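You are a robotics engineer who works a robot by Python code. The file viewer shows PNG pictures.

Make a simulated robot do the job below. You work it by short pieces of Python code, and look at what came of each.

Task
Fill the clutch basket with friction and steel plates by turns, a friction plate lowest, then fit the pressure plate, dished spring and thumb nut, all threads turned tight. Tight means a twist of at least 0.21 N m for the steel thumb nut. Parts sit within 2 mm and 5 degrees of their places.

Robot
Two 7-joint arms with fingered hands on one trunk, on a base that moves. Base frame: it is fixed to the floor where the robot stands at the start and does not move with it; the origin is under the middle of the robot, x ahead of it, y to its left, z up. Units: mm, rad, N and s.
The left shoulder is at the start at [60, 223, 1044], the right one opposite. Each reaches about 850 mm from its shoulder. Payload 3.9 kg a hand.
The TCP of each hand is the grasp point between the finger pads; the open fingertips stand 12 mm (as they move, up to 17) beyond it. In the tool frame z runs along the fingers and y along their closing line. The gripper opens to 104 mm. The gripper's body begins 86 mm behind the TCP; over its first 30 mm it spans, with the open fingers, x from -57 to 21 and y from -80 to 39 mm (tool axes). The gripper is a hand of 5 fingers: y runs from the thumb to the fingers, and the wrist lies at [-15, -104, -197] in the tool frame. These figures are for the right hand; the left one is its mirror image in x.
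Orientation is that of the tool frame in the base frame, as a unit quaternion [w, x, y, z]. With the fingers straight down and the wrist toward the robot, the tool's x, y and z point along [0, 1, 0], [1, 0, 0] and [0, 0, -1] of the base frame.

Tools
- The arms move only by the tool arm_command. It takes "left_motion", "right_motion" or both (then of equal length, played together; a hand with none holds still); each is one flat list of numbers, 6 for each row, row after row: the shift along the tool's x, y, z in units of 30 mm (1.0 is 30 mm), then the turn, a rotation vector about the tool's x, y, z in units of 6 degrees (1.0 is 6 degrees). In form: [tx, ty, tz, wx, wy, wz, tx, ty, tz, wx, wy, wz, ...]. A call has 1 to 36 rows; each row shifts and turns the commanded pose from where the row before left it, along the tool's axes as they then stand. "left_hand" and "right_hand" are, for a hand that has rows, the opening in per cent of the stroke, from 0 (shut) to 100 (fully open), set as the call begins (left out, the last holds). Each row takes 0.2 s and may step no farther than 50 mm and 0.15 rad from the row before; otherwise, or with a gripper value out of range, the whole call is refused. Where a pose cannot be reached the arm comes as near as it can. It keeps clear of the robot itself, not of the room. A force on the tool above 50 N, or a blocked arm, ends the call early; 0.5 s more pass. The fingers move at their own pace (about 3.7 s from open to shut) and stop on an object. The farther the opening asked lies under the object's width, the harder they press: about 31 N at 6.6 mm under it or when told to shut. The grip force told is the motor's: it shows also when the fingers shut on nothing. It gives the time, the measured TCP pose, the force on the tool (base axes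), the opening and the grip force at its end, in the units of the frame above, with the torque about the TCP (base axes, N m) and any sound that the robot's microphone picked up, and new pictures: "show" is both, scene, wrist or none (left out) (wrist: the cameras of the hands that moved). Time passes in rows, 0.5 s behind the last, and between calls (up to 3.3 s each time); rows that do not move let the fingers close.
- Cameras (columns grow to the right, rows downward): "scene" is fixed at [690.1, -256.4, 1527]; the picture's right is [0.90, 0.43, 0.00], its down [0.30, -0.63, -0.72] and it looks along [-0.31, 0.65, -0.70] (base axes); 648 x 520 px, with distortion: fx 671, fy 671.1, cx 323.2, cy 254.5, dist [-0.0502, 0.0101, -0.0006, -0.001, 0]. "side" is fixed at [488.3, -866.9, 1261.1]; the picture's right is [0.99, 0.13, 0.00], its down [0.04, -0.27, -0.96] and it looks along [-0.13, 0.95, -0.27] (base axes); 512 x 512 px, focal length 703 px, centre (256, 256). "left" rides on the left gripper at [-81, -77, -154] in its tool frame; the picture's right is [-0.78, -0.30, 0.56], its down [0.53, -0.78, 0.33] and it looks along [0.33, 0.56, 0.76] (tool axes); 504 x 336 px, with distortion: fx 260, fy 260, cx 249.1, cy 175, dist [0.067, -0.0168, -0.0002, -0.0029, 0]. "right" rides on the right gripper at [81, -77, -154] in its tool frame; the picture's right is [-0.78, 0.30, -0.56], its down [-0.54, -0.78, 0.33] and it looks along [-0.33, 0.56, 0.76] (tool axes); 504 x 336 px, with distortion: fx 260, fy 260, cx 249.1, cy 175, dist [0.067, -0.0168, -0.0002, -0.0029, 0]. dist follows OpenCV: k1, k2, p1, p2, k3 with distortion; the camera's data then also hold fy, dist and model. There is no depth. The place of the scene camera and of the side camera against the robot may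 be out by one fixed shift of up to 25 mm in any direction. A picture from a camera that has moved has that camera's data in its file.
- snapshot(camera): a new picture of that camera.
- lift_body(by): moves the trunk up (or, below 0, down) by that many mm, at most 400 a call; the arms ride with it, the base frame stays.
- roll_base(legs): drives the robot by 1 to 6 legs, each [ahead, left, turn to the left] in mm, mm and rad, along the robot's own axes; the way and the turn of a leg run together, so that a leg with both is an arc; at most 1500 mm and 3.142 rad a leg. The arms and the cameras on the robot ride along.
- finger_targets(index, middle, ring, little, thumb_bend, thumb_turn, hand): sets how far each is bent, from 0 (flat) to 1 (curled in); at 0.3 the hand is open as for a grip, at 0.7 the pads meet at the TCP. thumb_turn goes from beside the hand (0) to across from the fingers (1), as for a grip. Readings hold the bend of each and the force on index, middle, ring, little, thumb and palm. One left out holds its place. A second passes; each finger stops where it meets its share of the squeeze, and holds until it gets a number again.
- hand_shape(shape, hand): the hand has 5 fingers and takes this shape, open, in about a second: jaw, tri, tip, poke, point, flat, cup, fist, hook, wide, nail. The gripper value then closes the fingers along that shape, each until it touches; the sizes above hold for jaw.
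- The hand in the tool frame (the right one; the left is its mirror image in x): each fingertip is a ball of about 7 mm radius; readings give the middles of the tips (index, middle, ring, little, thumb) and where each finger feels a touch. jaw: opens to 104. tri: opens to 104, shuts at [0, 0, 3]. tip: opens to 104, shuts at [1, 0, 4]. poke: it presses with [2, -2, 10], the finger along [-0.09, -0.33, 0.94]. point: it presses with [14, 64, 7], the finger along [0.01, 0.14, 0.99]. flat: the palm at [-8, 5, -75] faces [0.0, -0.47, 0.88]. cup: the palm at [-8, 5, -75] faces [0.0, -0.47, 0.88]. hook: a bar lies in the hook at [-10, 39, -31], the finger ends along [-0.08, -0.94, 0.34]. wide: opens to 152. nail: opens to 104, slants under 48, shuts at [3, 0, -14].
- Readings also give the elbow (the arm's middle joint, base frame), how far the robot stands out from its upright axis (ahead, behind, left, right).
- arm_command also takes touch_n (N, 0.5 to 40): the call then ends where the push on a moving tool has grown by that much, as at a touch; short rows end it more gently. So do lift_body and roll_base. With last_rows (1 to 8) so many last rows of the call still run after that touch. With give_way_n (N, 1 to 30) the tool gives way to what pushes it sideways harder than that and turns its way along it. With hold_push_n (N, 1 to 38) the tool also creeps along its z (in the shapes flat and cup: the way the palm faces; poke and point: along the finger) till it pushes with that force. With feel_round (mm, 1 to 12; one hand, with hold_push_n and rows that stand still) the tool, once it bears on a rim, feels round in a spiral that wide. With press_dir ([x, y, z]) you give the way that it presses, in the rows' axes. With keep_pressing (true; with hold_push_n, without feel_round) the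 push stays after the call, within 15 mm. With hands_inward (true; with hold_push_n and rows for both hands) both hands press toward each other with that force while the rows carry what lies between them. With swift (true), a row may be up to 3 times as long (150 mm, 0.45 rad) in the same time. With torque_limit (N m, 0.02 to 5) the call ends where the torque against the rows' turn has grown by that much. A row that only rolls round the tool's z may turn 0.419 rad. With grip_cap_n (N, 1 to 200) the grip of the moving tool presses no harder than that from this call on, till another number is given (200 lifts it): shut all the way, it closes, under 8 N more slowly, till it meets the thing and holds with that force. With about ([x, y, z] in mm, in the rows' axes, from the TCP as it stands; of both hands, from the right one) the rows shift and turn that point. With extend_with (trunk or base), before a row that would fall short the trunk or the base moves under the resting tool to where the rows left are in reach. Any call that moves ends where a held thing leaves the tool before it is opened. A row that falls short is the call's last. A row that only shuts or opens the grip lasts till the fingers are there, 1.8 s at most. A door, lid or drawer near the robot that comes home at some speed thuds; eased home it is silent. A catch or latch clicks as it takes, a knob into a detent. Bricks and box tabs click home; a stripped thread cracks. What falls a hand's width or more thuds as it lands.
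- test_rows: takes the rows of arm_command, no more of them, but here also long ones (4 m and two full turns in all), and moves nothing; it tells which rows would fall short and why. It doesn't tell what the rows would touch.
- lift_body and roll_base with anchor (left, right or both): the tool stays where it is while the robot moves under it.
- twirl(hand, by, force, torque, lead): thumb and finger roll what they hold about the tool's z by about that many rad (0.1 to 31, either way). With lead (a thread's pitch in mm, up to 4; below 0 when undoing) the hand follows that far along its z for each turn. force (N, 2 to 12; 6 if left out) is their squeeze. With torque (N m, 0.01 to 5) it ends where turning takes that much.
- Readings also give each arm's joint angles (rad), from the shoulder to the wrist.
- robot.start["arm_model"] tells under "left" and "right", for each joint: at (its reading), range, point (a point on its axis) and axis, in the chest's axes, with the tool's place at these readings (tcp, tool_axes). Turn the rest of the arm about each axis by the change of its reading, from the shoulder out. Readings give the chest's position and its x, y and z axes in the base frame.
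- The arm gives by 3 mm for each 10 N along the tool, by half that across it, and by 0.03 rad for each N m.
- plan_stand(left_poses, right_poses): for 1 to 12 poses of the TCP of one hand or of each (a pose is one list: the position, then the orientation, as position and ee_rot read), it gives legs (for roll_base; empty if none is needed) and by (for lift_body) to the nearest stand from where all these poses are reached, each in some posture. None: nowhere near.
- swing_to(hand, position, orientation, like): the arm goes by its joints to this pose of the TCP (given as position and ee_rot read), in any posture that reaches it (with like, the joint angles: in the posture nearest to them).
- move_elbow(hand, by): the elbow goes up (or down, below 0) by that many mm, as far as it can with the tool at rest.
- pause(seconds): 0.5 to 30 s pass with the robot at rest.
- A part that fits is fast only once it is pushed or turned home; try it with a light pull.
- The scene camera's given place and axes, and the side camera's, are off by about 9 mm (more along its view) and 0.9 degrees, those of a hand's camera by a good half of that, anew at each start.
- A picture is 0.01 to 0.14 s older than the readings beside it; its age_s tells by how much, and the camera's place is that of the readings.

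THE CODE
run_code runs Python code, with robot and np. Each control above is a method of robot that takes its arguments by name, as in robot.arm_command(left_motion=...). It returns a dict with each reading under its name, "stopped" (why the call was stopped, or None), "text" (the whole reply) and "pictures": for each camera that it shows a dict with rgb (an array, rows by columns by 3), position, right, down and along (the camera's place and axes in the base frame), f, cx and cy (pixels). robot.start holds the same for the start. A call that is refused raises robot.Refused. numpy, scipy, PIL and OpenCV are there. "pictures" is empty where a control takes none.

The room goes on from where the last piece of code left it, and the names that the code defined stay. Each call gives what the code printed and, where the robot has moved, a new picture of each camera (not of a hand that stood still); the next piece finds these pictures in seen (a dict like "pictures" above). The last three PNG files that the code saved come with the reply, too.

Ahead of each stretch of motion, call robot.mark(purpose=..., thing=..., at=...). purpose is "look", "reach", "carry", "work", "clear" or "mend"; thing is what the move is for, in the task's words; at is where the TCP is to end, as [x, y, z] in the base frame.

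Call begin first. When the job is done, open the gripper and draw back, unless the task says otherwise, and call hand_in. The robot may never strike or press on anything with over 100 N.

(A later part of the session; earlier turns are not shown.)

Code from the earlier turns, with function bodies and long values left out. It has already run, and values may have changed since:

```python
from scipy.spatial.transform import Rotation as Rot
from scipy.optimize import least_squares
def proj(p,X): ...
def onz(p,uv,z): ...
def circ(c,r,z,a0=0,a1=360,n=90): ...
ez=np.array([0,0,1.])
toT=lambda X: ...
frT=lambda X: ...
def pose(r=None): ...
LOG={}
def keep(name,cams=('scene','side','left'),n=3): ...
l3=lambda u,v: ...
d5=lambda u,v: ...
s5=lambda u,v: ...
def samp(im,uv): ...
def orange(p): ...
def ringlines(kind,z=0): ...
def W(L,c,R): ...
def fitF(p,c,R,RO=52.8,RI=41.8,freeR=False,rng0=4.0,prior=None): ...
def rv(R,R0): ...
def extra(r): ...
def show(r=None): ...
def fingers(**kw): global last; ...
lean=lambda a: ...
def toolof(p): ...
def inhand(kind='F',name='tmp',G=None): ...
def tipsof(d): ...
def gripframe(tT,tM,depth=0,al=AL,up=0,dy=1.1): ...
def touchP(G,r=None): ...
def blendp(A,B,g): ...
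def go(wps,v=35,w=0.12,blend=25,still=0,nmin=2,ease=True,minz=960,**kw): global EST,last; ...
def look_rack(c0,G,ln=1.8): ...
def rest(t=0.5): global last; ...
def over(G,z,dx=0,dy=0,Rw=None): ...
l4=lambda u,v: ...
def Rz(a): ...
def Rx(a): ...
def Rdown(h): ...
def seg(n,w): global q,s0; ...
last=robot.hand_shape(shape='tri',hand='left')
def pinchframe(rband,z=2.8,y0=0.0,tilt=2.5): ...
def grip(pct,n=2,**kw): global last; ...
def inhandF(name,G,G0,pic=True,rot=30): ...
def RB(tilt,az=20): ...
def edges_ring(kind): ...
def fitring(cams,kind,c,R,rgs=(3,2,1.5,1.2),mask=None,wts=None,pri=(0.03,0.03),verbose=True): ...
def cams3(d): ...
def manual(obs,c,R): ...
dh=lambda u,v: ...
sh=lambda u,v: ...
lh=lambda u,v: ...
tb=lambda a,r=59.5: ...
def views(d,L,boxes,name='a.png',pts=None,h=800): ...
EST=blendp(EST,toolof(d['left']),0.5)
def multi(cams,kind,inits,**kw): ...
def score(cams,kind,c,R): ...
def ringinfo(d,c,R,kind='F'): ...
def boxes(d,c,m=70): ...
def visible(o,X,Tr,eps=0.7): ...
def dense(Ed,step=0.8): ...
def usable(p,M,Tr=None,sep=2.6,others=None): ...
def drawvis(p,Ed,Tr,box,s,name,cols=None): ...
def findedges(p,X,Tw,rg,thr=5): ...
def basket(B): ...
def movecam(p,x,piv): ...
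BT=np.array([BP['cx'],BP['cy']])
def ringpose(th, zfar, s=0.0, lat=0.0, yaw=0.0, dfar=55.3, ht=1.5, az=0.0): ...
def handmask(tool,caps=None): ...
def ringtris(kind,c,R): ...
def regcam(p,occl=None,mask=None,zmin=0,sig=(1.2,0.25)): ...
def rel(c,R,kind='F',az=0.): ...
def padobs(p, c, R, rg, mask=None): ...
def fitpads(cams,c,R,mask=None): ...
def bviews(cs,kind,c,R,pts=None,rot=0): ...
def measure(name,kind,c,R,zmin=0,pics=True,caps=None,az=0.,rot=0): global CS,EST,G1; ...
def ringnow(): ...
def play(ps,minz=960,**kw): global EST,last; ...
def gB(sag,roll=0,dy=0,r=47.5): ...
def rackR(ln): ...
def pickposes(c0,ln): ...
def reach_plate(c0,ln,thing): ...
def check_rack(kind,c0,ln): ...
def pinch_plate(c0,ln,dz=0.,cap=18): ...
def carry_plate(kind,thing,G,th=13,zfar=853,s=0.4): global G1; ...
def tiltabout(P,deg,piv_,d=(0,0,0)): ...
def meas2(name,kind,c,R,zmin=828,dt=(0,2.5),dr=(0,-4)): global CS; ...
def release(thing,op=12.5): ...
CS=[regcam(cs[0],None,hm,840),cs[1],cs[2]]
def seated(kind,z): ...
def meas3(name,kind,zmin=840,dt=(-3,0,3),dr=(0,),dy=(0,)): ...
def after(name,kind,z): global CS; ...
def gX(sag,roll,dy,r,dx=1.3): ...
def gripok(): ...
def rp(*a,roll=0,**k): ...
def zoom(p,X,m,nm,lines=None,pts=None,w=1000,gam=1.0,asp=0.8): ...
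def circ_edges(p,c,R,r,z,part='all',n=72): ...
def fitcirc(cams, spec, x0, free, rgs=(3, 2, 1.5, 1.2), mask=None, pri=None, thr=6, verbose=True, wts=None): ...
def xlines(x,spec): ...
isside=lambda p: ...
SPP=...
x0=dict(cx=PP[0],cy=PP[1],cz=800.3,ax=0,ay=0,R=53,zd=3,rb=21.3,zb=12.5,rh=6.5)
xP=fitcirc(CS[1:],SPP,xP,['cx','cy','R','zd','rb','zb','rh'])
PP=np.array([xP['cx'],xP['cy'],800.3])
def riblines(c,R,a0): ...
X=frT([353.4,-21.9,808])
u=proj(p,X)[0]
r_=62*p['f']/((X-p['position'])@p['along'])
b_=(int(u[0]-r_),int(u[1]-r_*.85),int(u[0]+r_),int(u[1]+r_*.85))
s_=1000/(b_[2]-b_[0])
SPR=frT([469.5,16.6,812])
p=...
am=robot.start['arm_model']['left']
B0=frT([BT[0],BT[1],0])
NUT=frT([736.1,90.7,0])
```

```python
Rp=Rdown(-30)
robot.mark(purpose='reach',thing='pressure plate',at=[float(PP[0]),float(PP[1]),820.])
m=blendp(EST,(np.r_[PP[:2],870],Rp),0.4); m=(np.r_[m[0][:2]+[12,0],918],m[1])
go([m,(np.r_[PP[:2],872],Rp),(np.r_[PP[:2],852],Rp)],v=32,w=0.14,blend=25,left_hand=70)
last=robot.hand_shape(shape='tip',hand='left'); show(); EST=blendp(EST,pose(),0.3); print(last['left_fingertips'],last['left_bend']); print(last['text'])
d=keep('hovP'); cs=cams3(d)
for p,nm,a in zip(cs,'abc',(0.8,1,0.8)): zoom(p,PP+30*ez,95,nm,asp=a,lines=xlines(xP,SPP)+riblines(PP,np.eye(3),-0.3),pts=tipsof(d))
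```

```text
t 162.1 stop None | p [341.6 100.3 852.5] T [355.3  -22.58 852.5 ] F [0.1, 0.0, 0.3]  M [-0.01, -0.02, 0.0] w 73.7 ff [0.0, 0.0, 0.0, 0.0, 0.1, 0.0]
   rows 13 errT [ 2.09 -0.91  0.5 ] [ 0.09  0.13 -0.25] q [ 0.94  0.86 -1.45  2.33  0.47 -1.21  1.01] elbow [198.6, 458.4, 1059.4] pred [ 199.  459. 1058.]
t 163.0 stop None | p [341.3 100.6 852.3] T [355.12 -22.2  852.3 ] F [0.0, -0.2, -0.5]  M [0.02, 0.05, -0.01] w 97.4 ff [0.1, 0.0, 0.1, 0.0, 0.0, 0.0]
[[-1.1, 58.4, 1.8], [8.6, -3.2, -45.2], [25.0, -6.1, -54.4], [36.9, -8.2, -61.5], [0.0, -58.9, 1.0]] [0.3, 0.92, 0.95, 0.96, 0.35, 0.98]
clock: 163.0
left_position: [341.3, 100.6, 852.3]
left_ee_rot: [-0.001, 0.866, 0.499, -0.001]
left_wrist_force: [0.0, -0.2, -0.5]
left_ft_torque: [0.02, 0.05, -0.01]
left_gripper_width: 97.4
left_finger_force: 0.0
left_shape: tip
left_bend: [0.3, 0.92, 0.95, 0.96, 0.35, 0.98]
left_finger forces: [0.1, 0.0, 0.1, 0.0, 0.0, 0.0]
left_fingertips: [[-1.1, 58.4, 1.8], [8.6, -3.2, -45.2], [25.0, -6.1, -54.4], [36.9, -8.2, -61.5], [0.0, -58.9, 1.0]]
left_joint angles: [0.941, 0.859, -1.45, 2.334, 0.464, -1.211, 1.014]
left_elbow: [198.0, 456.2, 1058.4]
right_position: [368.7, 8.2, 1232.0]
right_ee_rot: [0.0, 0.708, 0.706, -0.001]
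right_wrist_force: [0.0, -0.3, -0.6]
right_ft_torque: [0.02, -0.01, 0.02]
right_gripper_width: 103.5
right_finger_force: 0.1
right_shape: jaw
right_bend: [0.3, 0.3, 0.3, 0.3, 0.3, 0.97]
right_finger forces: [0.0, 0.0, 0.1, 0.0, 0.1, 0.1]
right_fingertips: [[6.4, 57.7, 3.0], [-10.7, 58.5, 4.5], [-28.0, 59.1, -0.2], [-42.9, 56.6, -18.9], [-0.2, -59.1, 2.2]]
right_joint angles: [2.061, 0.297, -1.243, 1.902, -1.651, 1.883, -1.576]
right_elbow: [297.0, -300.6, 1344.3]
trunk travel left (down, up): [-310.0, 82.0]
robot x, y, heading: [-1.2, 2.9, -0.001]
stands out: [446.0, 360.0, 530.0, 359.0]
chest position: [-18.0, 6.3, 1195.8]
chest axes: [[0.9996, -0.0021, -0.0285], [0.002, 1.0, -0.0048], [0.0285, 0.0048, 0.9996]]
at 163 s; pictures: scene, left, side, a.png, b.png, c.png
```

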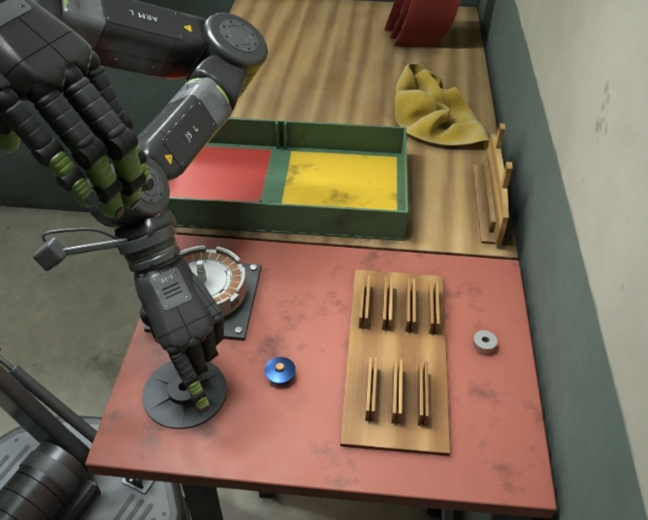

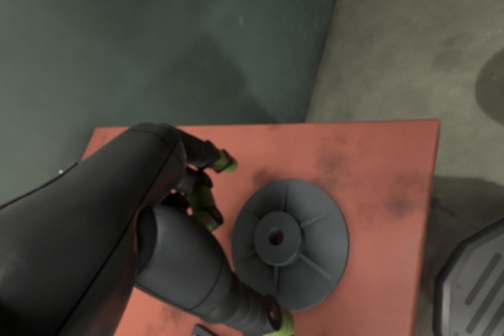

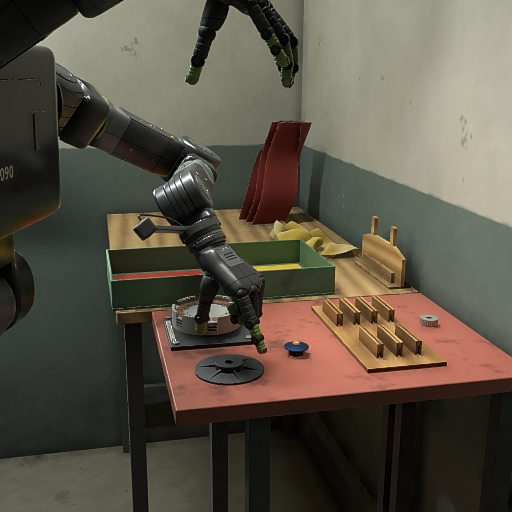

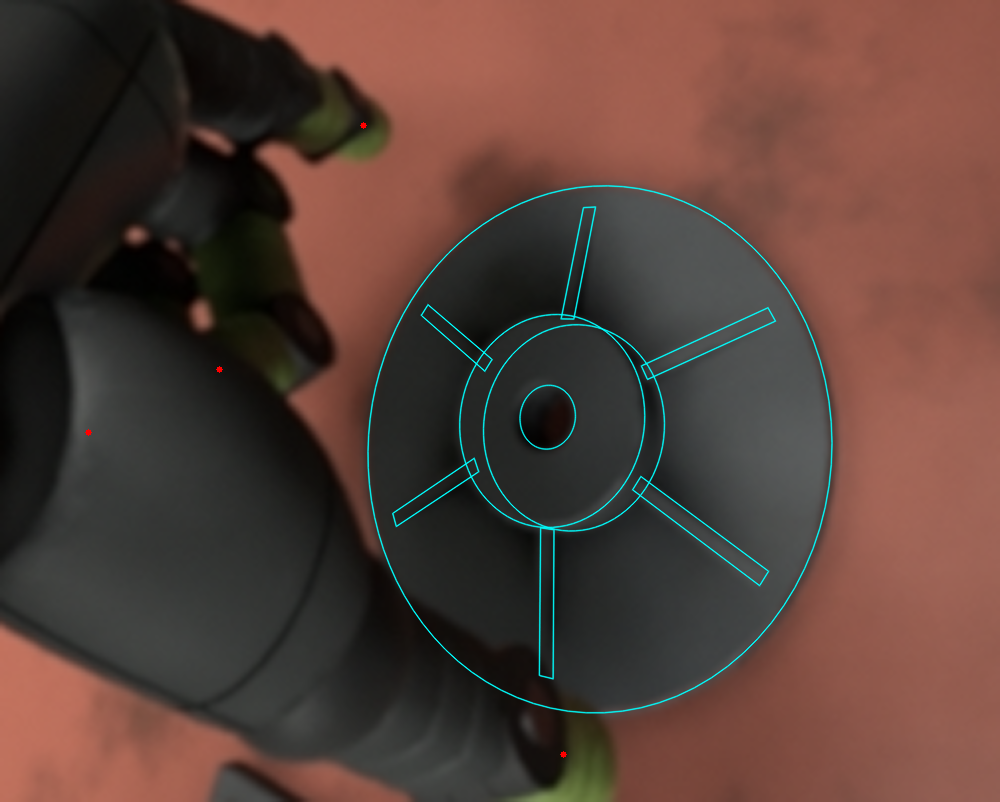

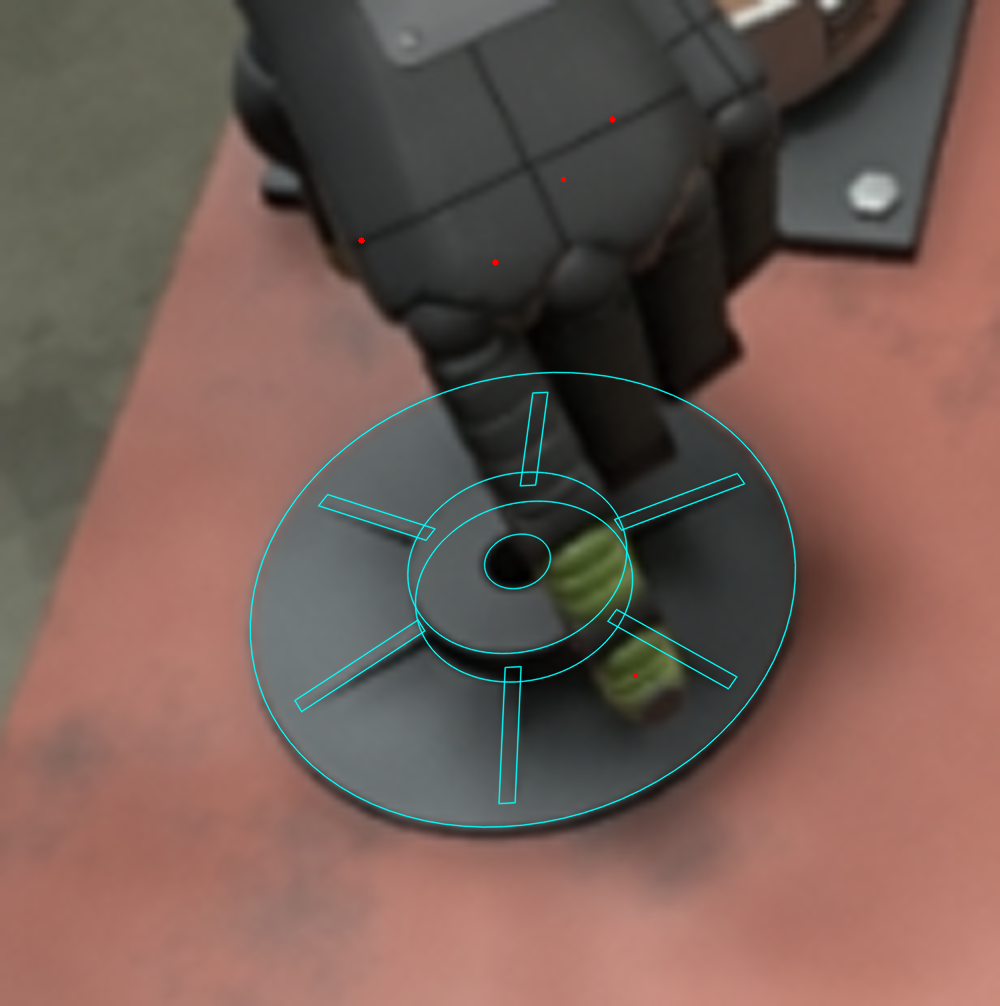

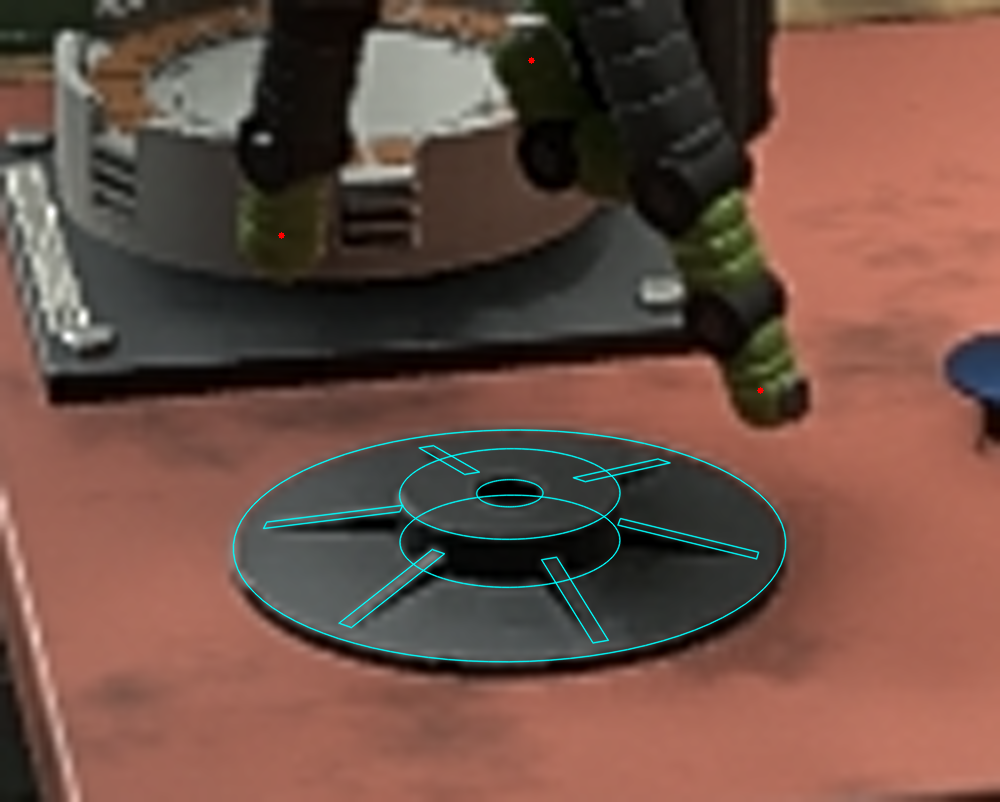

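```python
def tipcaps(r=None):
    t=np.array((r or last)['left_fingertips']); a,b_=t[0],t[4]
    return [(a,np.array([-5,a[1]*0.5+28,-50.]),11),(np.array([-5,a[1]*0.5+28,-50.]),np.array([-8,15,-85.]),14),(b_,np.array([0,b_[1]*0.6-22,-35.]),12),(np.array([0,b_[1]*0.6-22,-35.]),np.array([-3,-40,-95.]),20),(np.array([12,25,-40.]),np.array([45,20,-60.]),18),(np.array([10,0,-90.]),np.array([10,-70,-165.]),40)]
tool=toolof(d['left']); hm=handmask(tool,tipcaps())
y=fitcirc(cs[:1],SPP,xP,['cx','cy','cz'],mask=hm,thr=4,pri={'cz':1.0}); off=np.array([y['cx'],y['cy'],y['cz']])-PP; print(off,tool[0],EST[0])
EST=(0.5*(EST[0]+tool[0]-off),EST[1]); print(EST[0])
go([(np.r_[PP[:2],826],Rp)],v=4,blend=0,left_hand=48,grip_cap_n=12,still=1); print(last['left_fingertips'],last['left_bend'])
d=keep('atP'); cs=cams3(d)
for p,nm,a in zip(cs,'abc',(0.8,0.9,0.6)): zoom(p,PP+15*ez,62,nm,asp=a,gam=0.6,lines=xlines(xP,SPP[:3]),pts=tipsof(d))
```

```text
fit {'cx': 337.76, 'cy': 100.46, 'cz': 803.13} T [351.75 -21.12 803.13] [(114, 0.35)]
[-1.56  0.02  2.83] [340.61 100.31 852.14] [340.55 100.45 852.23]
[341.36 100.37 850.77]
t 165.2 stop None | p [338.9 100.8 827.5] T [352.94 -21.19 827.5 ] F [-0.6, 0.6, -0.3]  M [0.02, -0.04, 0.0] w 49.7 ff [0.1, 0.1, 0.0, 0.0, 0.0, 0.1]
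   rows 10 errT [-0.27  0.48  1.5 ] [ 0.09  0.13 -0.1 ] q [ 0.89  0.85 -1.47  2.29  0.4  -1.17  1.02] elbow [193.3, 457.7, 1046.1] pred [ 195.  457. 1047.]
[[-0.7, 31.7, 3.8], [9.2, -3.6, -47.0], [25.0, -6.1, -54.4], [35.8, -7.9, -60.6], [0.2, -32.9, 2.7]] [0.5, 0.93, 0.95, 0.96, 0.51, 1.0]
at 165 s; pictures: scene, left, side, a.png, b.png, c.png
```

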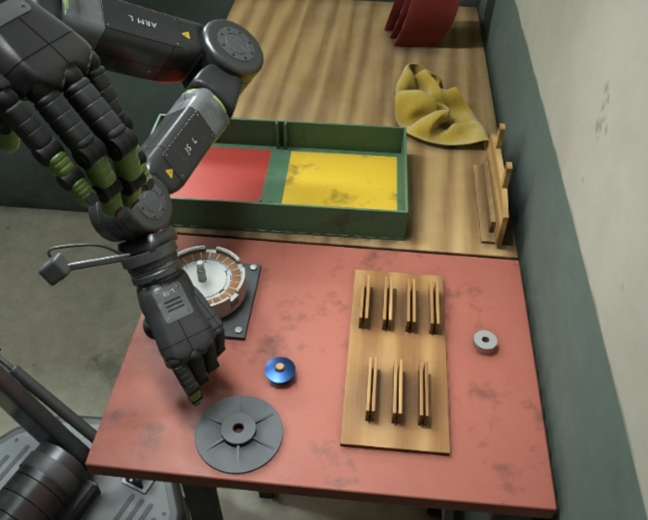

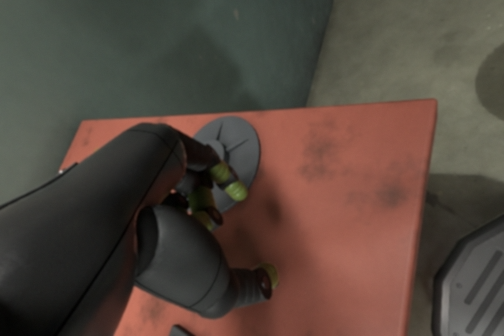

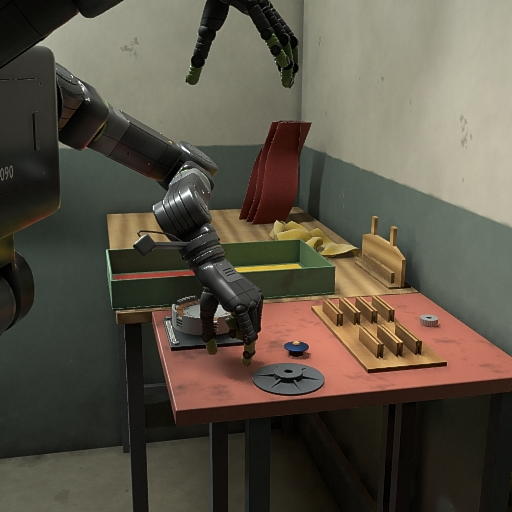

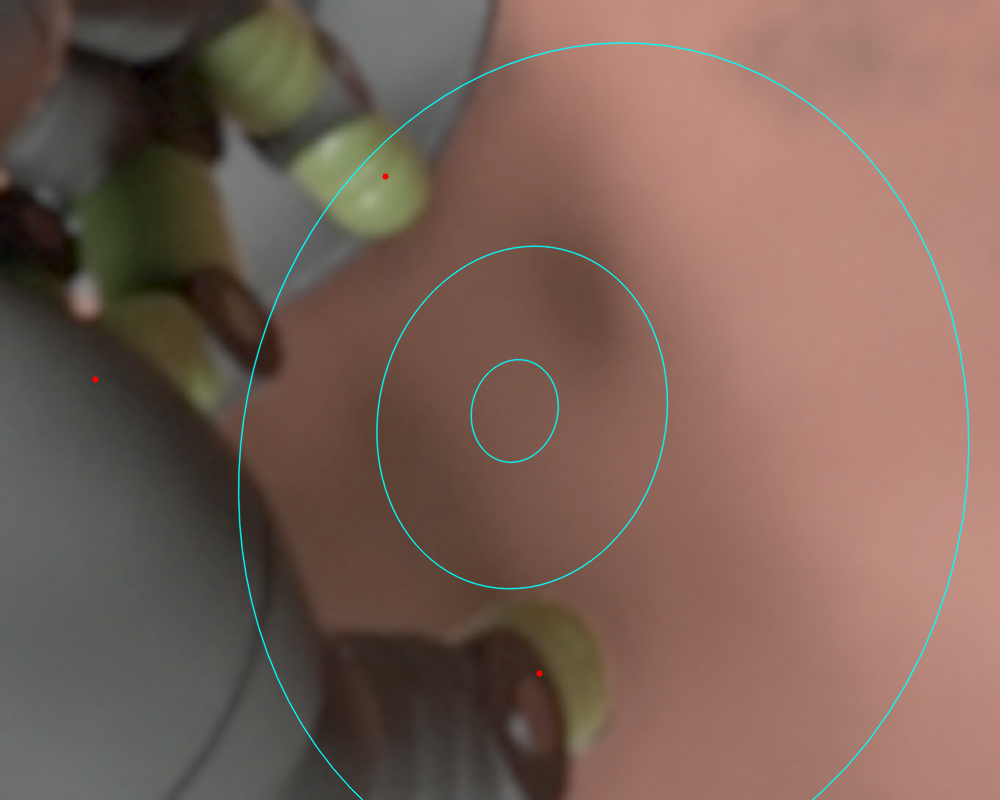

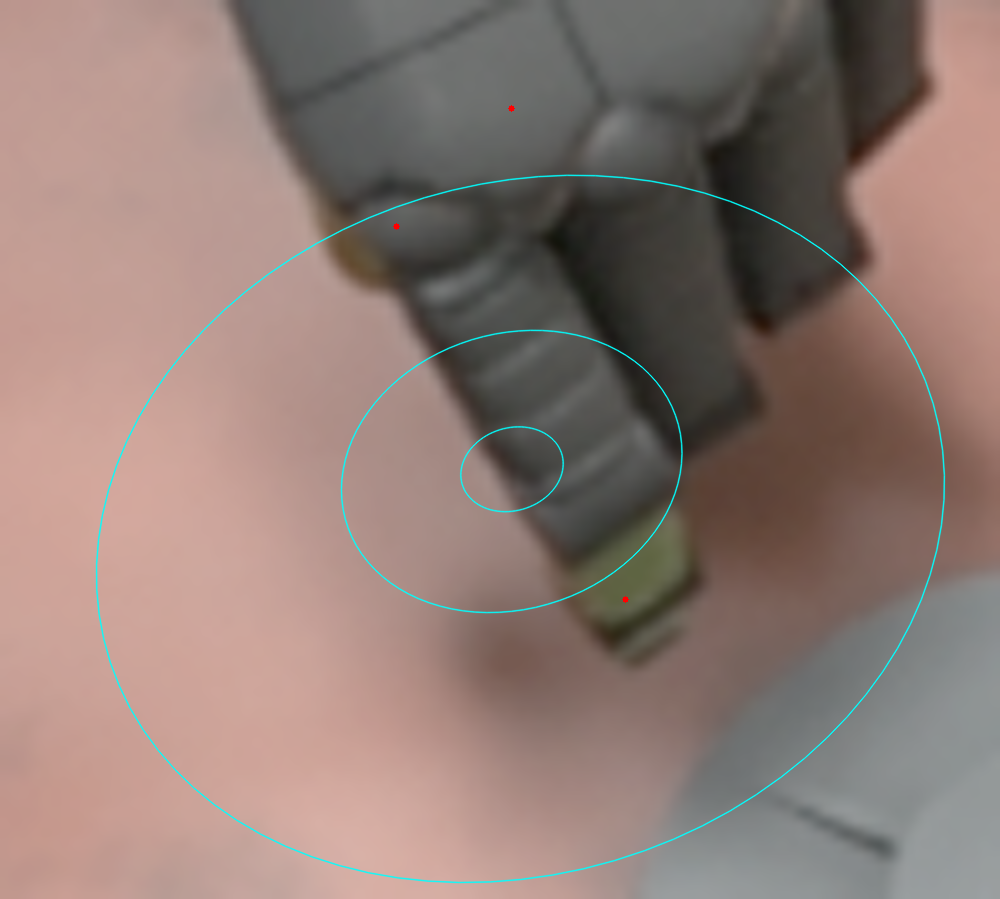

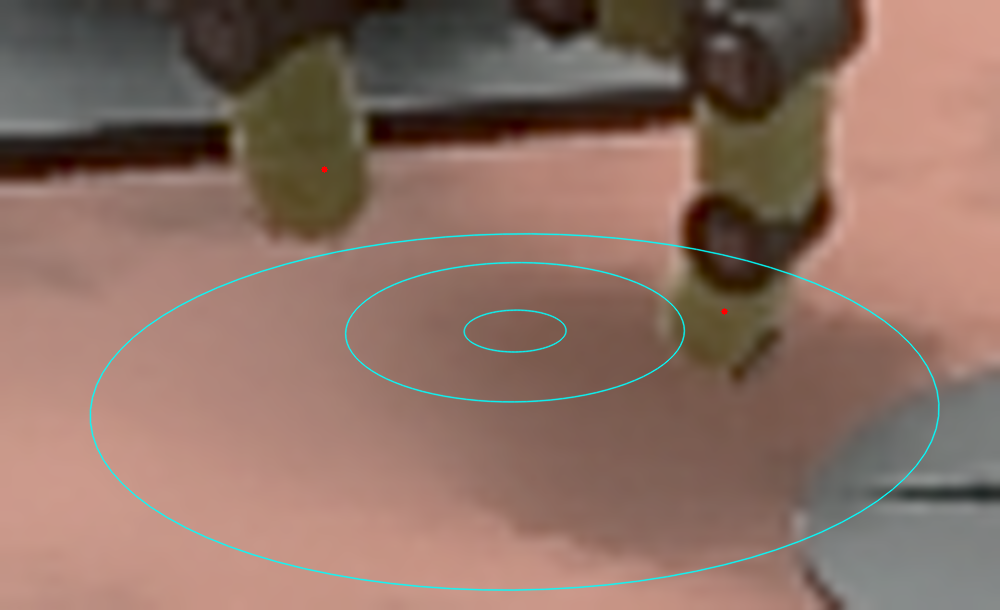

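```python
print({k:v for k,v in last.items() if k not in ('text','pictures') and not k.startswith(('left','right'))})
d2=keep('atP2'); cs=cams3(d2); tool=toolof(d2['left']); hm=handmask(tool,tipcaps())
Q=np.ravel(onz(cs[1],(238.5,428),813.3)); print(Q)
x1=dict(xP); x1['cx'],x1['cy']=Q[:2]
xP2=fitcirc(cs[1:],SPP,x1,['cx','cy','cz','ax','ay'],mask=hm); fitcirc(cams3(d)[1:],SPP,x1,['cx','cy','cz','ax','ay'],mask=hm)
xP2=fitcirc(cs[1:],SPP,x1,['cx','cy','cz'],mask=hm)
PP2=np.array([xP2['cx'],xP2['cy'],xP2['cz']]); print(PP2-PP)
for p,nm,a in zip(cs,'abc',(0.9,0.9,0.55)): zoom(p,PP2+8*ez,66,nm,asp=a,gam=0.8,lines=xlines(xP2,SPP[:3])+riblines(PP2,np.eye(3),0))
```

```text
{'stopped': None, 'clock': 165.2, 'trunk travel left (down, up)': [-310.0, 82.0], 'robot x, y, heading': [-1.2, 2.9, -0.001], 'stands out': [446.0, 360.0, 528.0, 359.0], 'chest position': [-18.1, 6.2, 1195.8], 'chest axes': [[0.9996, -0.0021, -0.0285], [0.002, 1.0, -0.0048], [0.0285, 0.0047, 0.9996]]}
[431.85  78.98 813.3 ]
  fit {'cx': 430.83, 'cy': 79.25, 'cz': 800.47, 'ax': 0.12, 'ay': -0.14} T [431.95 -72.88 800.47] [(130, 0.18), (144, 0.19)]
  fit {'cx': 430.85, 'cy': 79.25, 'cz': 800.46, 'ax': 0.11, 'ay': -0.15} T [431.97 -72.88 800.46] [(131, 0.18), (145, 0.19)]
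  fit {'cx': 430.82, 'cy': 79.25, 'cz': 800.46} T [431.94 -72.87 800.46] [(130, 0.18), (145, 0.19)]
[ 91.49 -21.19   0.16]
at 165 s; pictures: a.png, b.png, c.png
```

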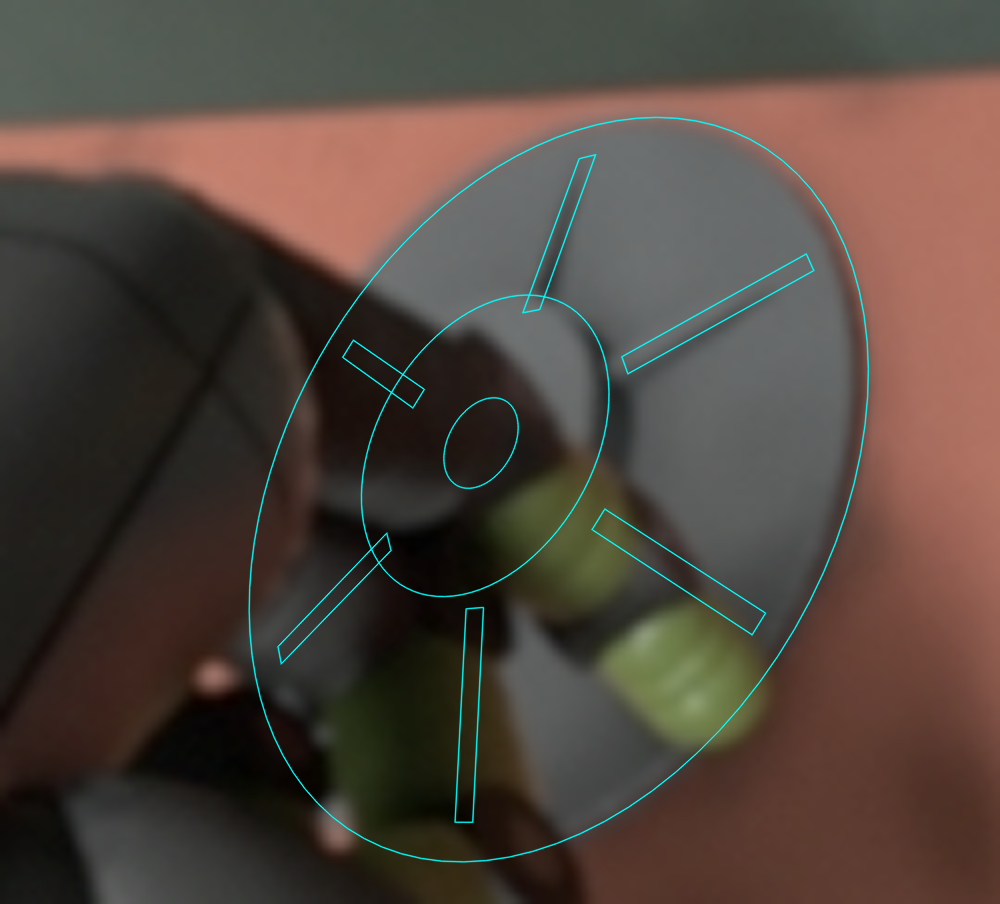

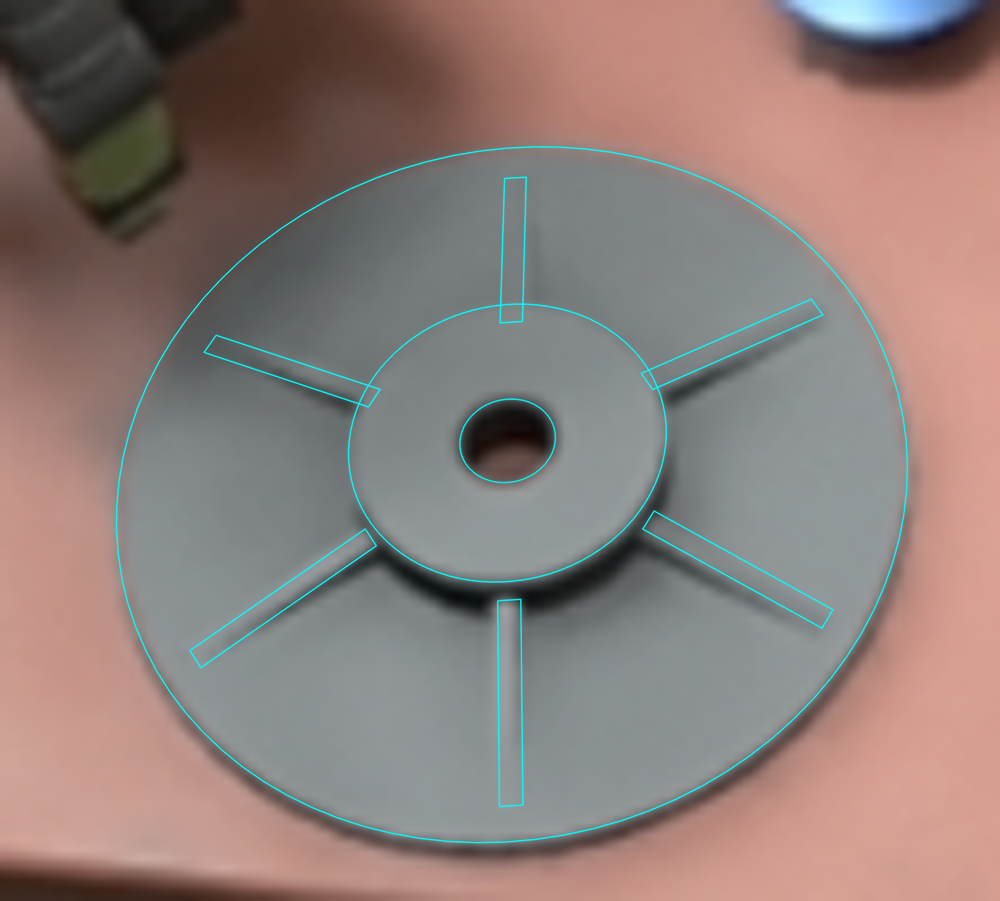

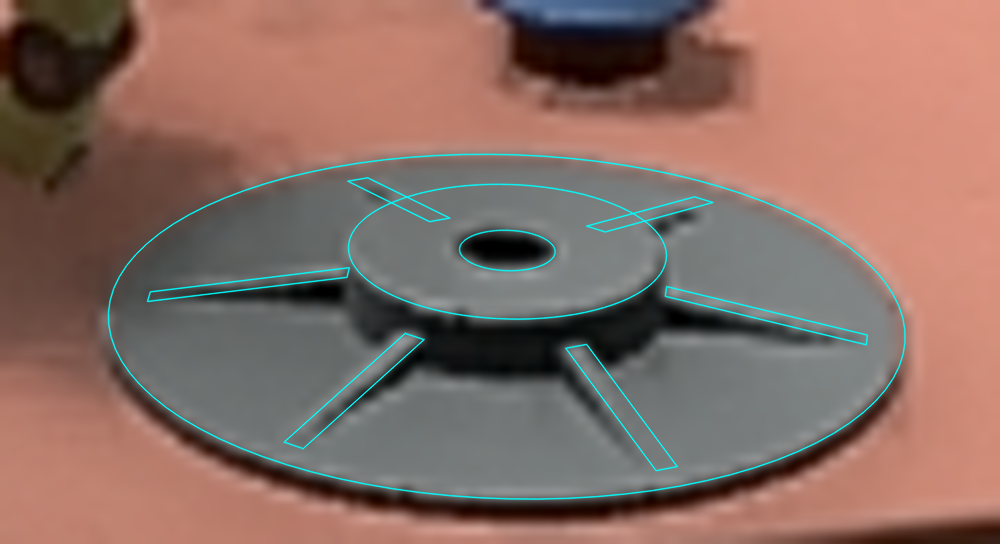

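```python
robot.mark(purpose='reach',thing='pressure plate',at=[float(PP2[0]),float(PP2[1]),815.])
a_,b_=EST[0],np.r_[PP2[:2],826]
go([(0.8*a_+0.2*b_+10*ez,Rp),(0.15*a_+0.85*b_+10*ez,Rp),(b_,Rp)],v=22,blend=20)
d=keep('atP3'); cs=cams3(d); tool=toolof(d['left']); hm=handmask(tool,tipcaps()); print(last['left_fingertips'])
y0=fitcirc(cs[1:],SPP,xP2,['cx','cy','cz'],mask=hm,thr=4)
y=fitcirc(cs[:1],SPP,xP2,['cx','cy','cz'],mask=hm,thr=4,pri={'cz':1.0}); print('in tool',tool[1].T@(np.array([y['cx'],y['cy'],y['cz']])-tool[0]))
y=fitcirc(cs[:1],SPP,xP2,['cx','cy'],mask=hm,thr=4); print('in tool',tool[1].T@(np.array([y['cx'],y['cy'],y['cz']])-tool[0]),tool[0])
for p,nm,a in zip(cs,'abc',(0.9,0.9,0.6)): zoom(p,PP2+15*ez,62,nm,asp=a,gam=0.6,lines=xlines(xP2,SPP[:3]),pts=tipsof(d))
```

```text
t 167.0 stop None | p [430.5  79.2 826.4] T [431.63 -72.82 826.4 ] F [-0.1, 0.1, -0.5]  M [0.02, 0.0, -0.01] w 49.8 ff [0.0, 0.1, 0.1, 0.0, 0.0, 0.1]
   rows 7 errT [-0.32  0.06  0.4 ] [ 0.19  0.27 -0.25] q [ 1.02  0.71 -1.44  1.99  0.58 -1.06  0.88] elbow [237.0, 423.2, 1051.1] pred [ 237.  422. 1052.]
[[-0.7, 31.7, 3.8], [9.2, -3.6, -47.0], [25.0, -6.1, -54.4], [35.8, -7.9, -60.6], [0.2, -32.9, 2.7]]
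  fit {'cx': 430.64, 'cy': 79.24, 'cz': 800.45} T [431.77 -72.82 800.45] [(81, 0.18), (133, 0.18)]
  fit {'cx': 430.32, 'cy': 79.44, 'cz': 800.63} T [431.54 -72.53 800.63] [(96, 0.34)]
in tool [ 0.1   0.4  26.13]
  fit {'cx': 430.4, 'cy': 79.4} T [431.6  -72.6  800.46] [(96, 0.36)]
in tool [ 0.1  0.5 26.3] [430.04  79.51 826.75]
at 167 s; pictures: scene, left, side, a.png, b.png, c.png
```

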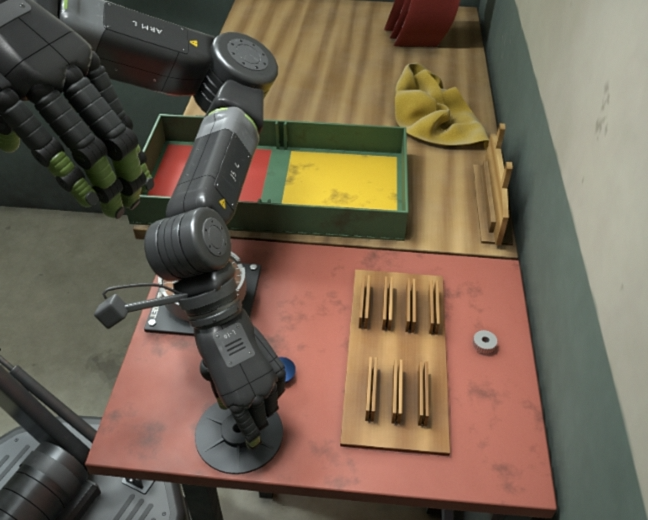

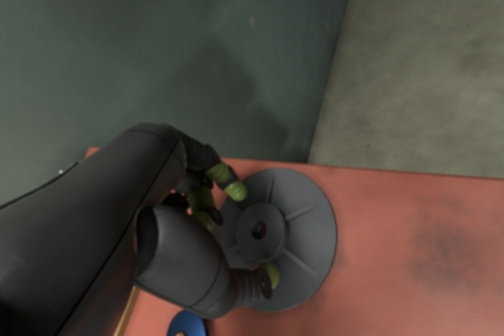

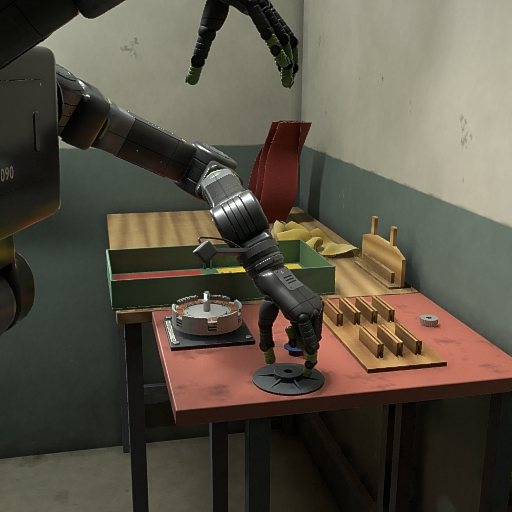

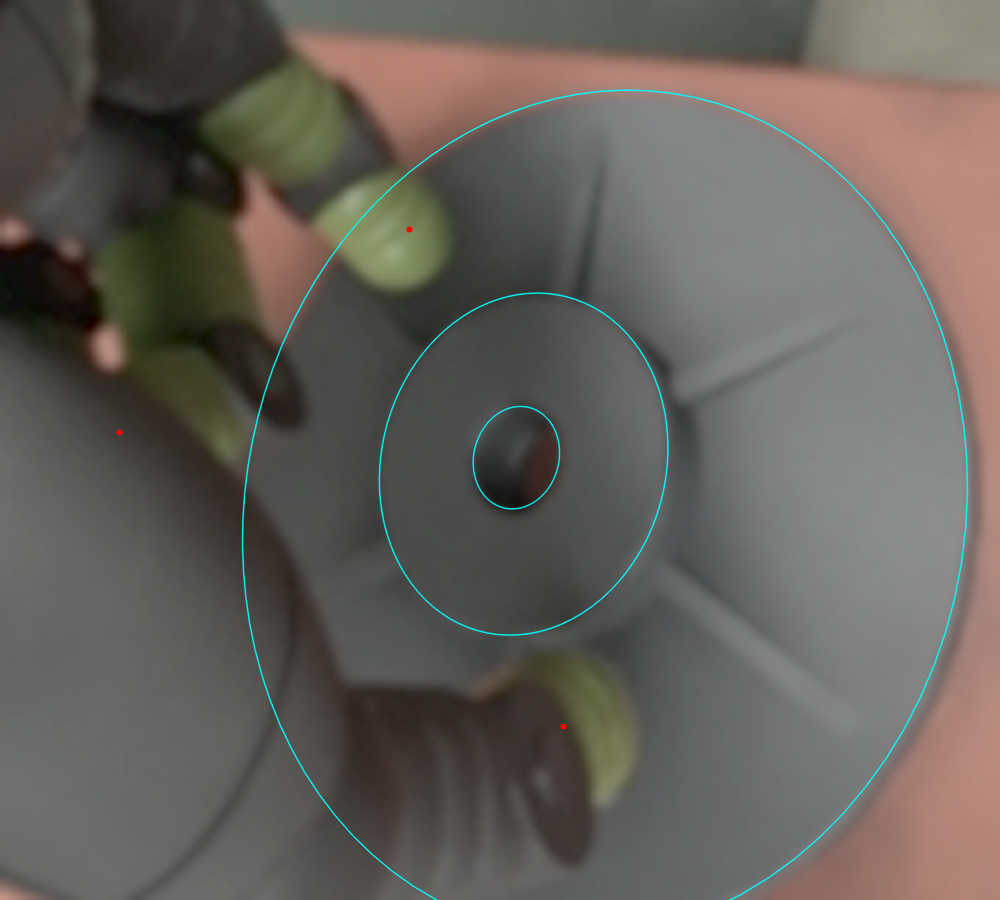

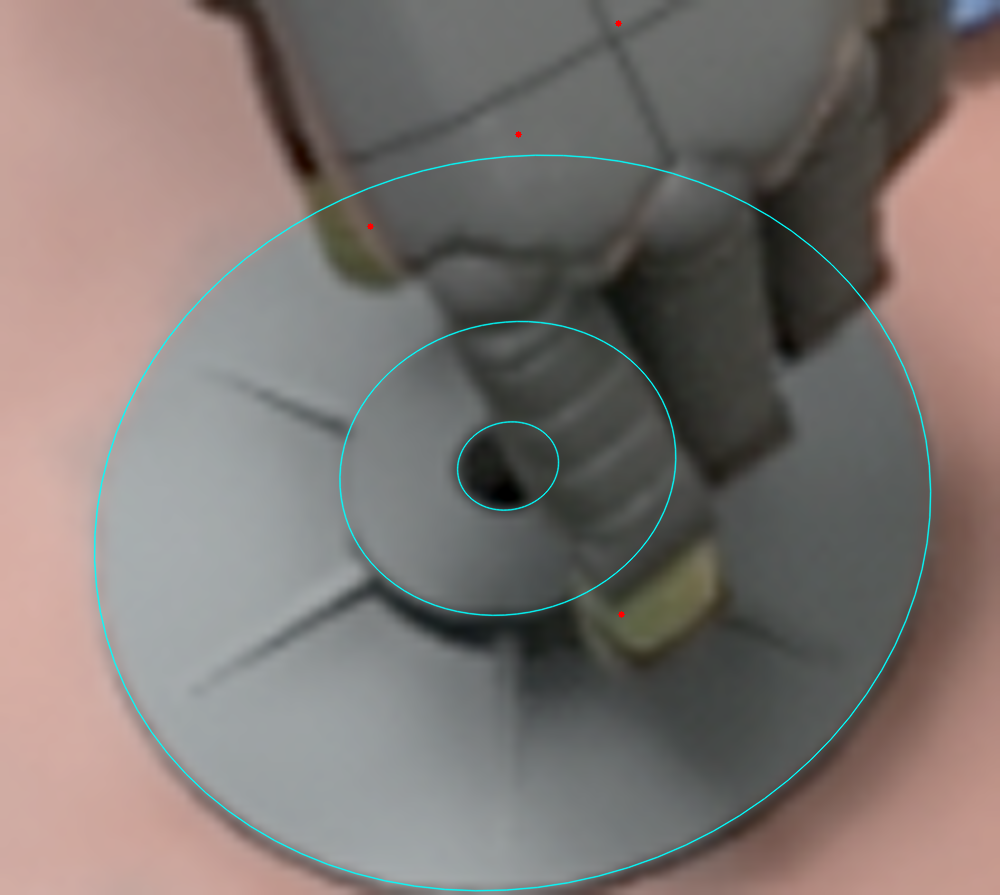

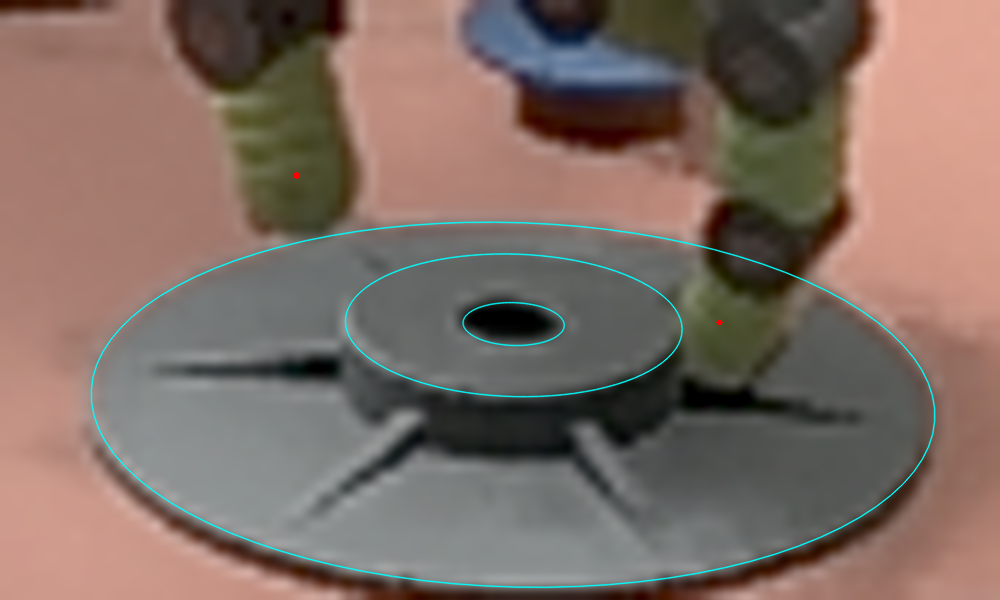

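```python
p0=EST[0]+0.5*EST[1][:,1]
play([(np.r_[p0[:2],z],Rp) for z in (823,819.5,817,815.8,815,814.3,813.7)],touch_n=1.5)
print(last['left_fingertips'])
grip(0,3,grip_cap_n=12)
d=keep('gP'); cs=cams3(d); tool=toolof(d['left']); hm=handmask(tool,tipcaps())
y0=fitcirc(cs[1:],SPP,xP2,['cx','cy','cz','ax','ay'],mask=hm,thr=4)
for p,nm,a in zip(cs,'abc',(0.9,0.9,0.6)): zoom(p,PP2+15*ez,62,nm,asp=a,gam=0.6,lines=xlines(y0,SPP[:3]),pts=tipsof(d))
```

```text
t 168.9 stop stopped in row 7 (left hand): the force on the tool changed by as much as was asked; the commanded pose now lies on the row's line, as far along as the tool got | p [431.   79.9 815.6] T [432.33 -72.33 815.6 ] F [0.6, 1.5, 2.2]  M [0.02, -0.01, -0.03] w 49.9 ff [0.4, 0.0, 0.0, 0.0, 0.4, 0.1]
   >> left_touch: [[-3.3, 34.0, 11.9], -, -, -, [-4.4, -36.5, 12.2]]
   >> stopped in row 7 (left hand): the force on the tool changed by as much as was asked; the commanded pose now lies on the row's line, as far along as the tool got
   rows 7 errT [0.2 0.9 1.9] [ 0.06 -0.34  0.41] q [ 0.99  0.7  -1.45  1.97  0.55 -1.05  0.89] elbow [234.5, 420.5, 1047.8]
[[-0.7, 31.7, 3.8], [9.2, -3.6, -47.0], [25.0, -6.1, -54.4], [35.8, -7.9, -60.6], [0.2, -32.9, 2.7]]
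t 170.8 stop None | p [431.   79.8 815.7] T [432.3  -72.42 815.7 ] F [0.7, -1.7, 1.0] [-0.02, 0.01, 1.26] M [-0.02, -0.04, -0.03] w 34.9 ff [12.0, 0.0, 0.0, 0.1, 11.0, 0.0]
   >> left_touch: [[-1.4, 20.5, 4.1], -, -, -, [-1.3, -19.7, 2.3]]
   tips [[-0.8, 24.0, 4.6], [9.1, -4.1, -56.1], [24.6, -6.6, -63.5], [35.7, -7.4, -68.1], [0.1, -25.1, 2.4]] grip 12.2
  fit {'cx': 430.54, 'cy': 79.31, 'cz': 800.32, 'ax': 0.16, 'ay': 0.01} T [431.7  -72.73 800.32] [(73, 0.19), (125, 0.18)]
at 171 s; pictures: scene, left, side, a.png, b.png, c.png
```

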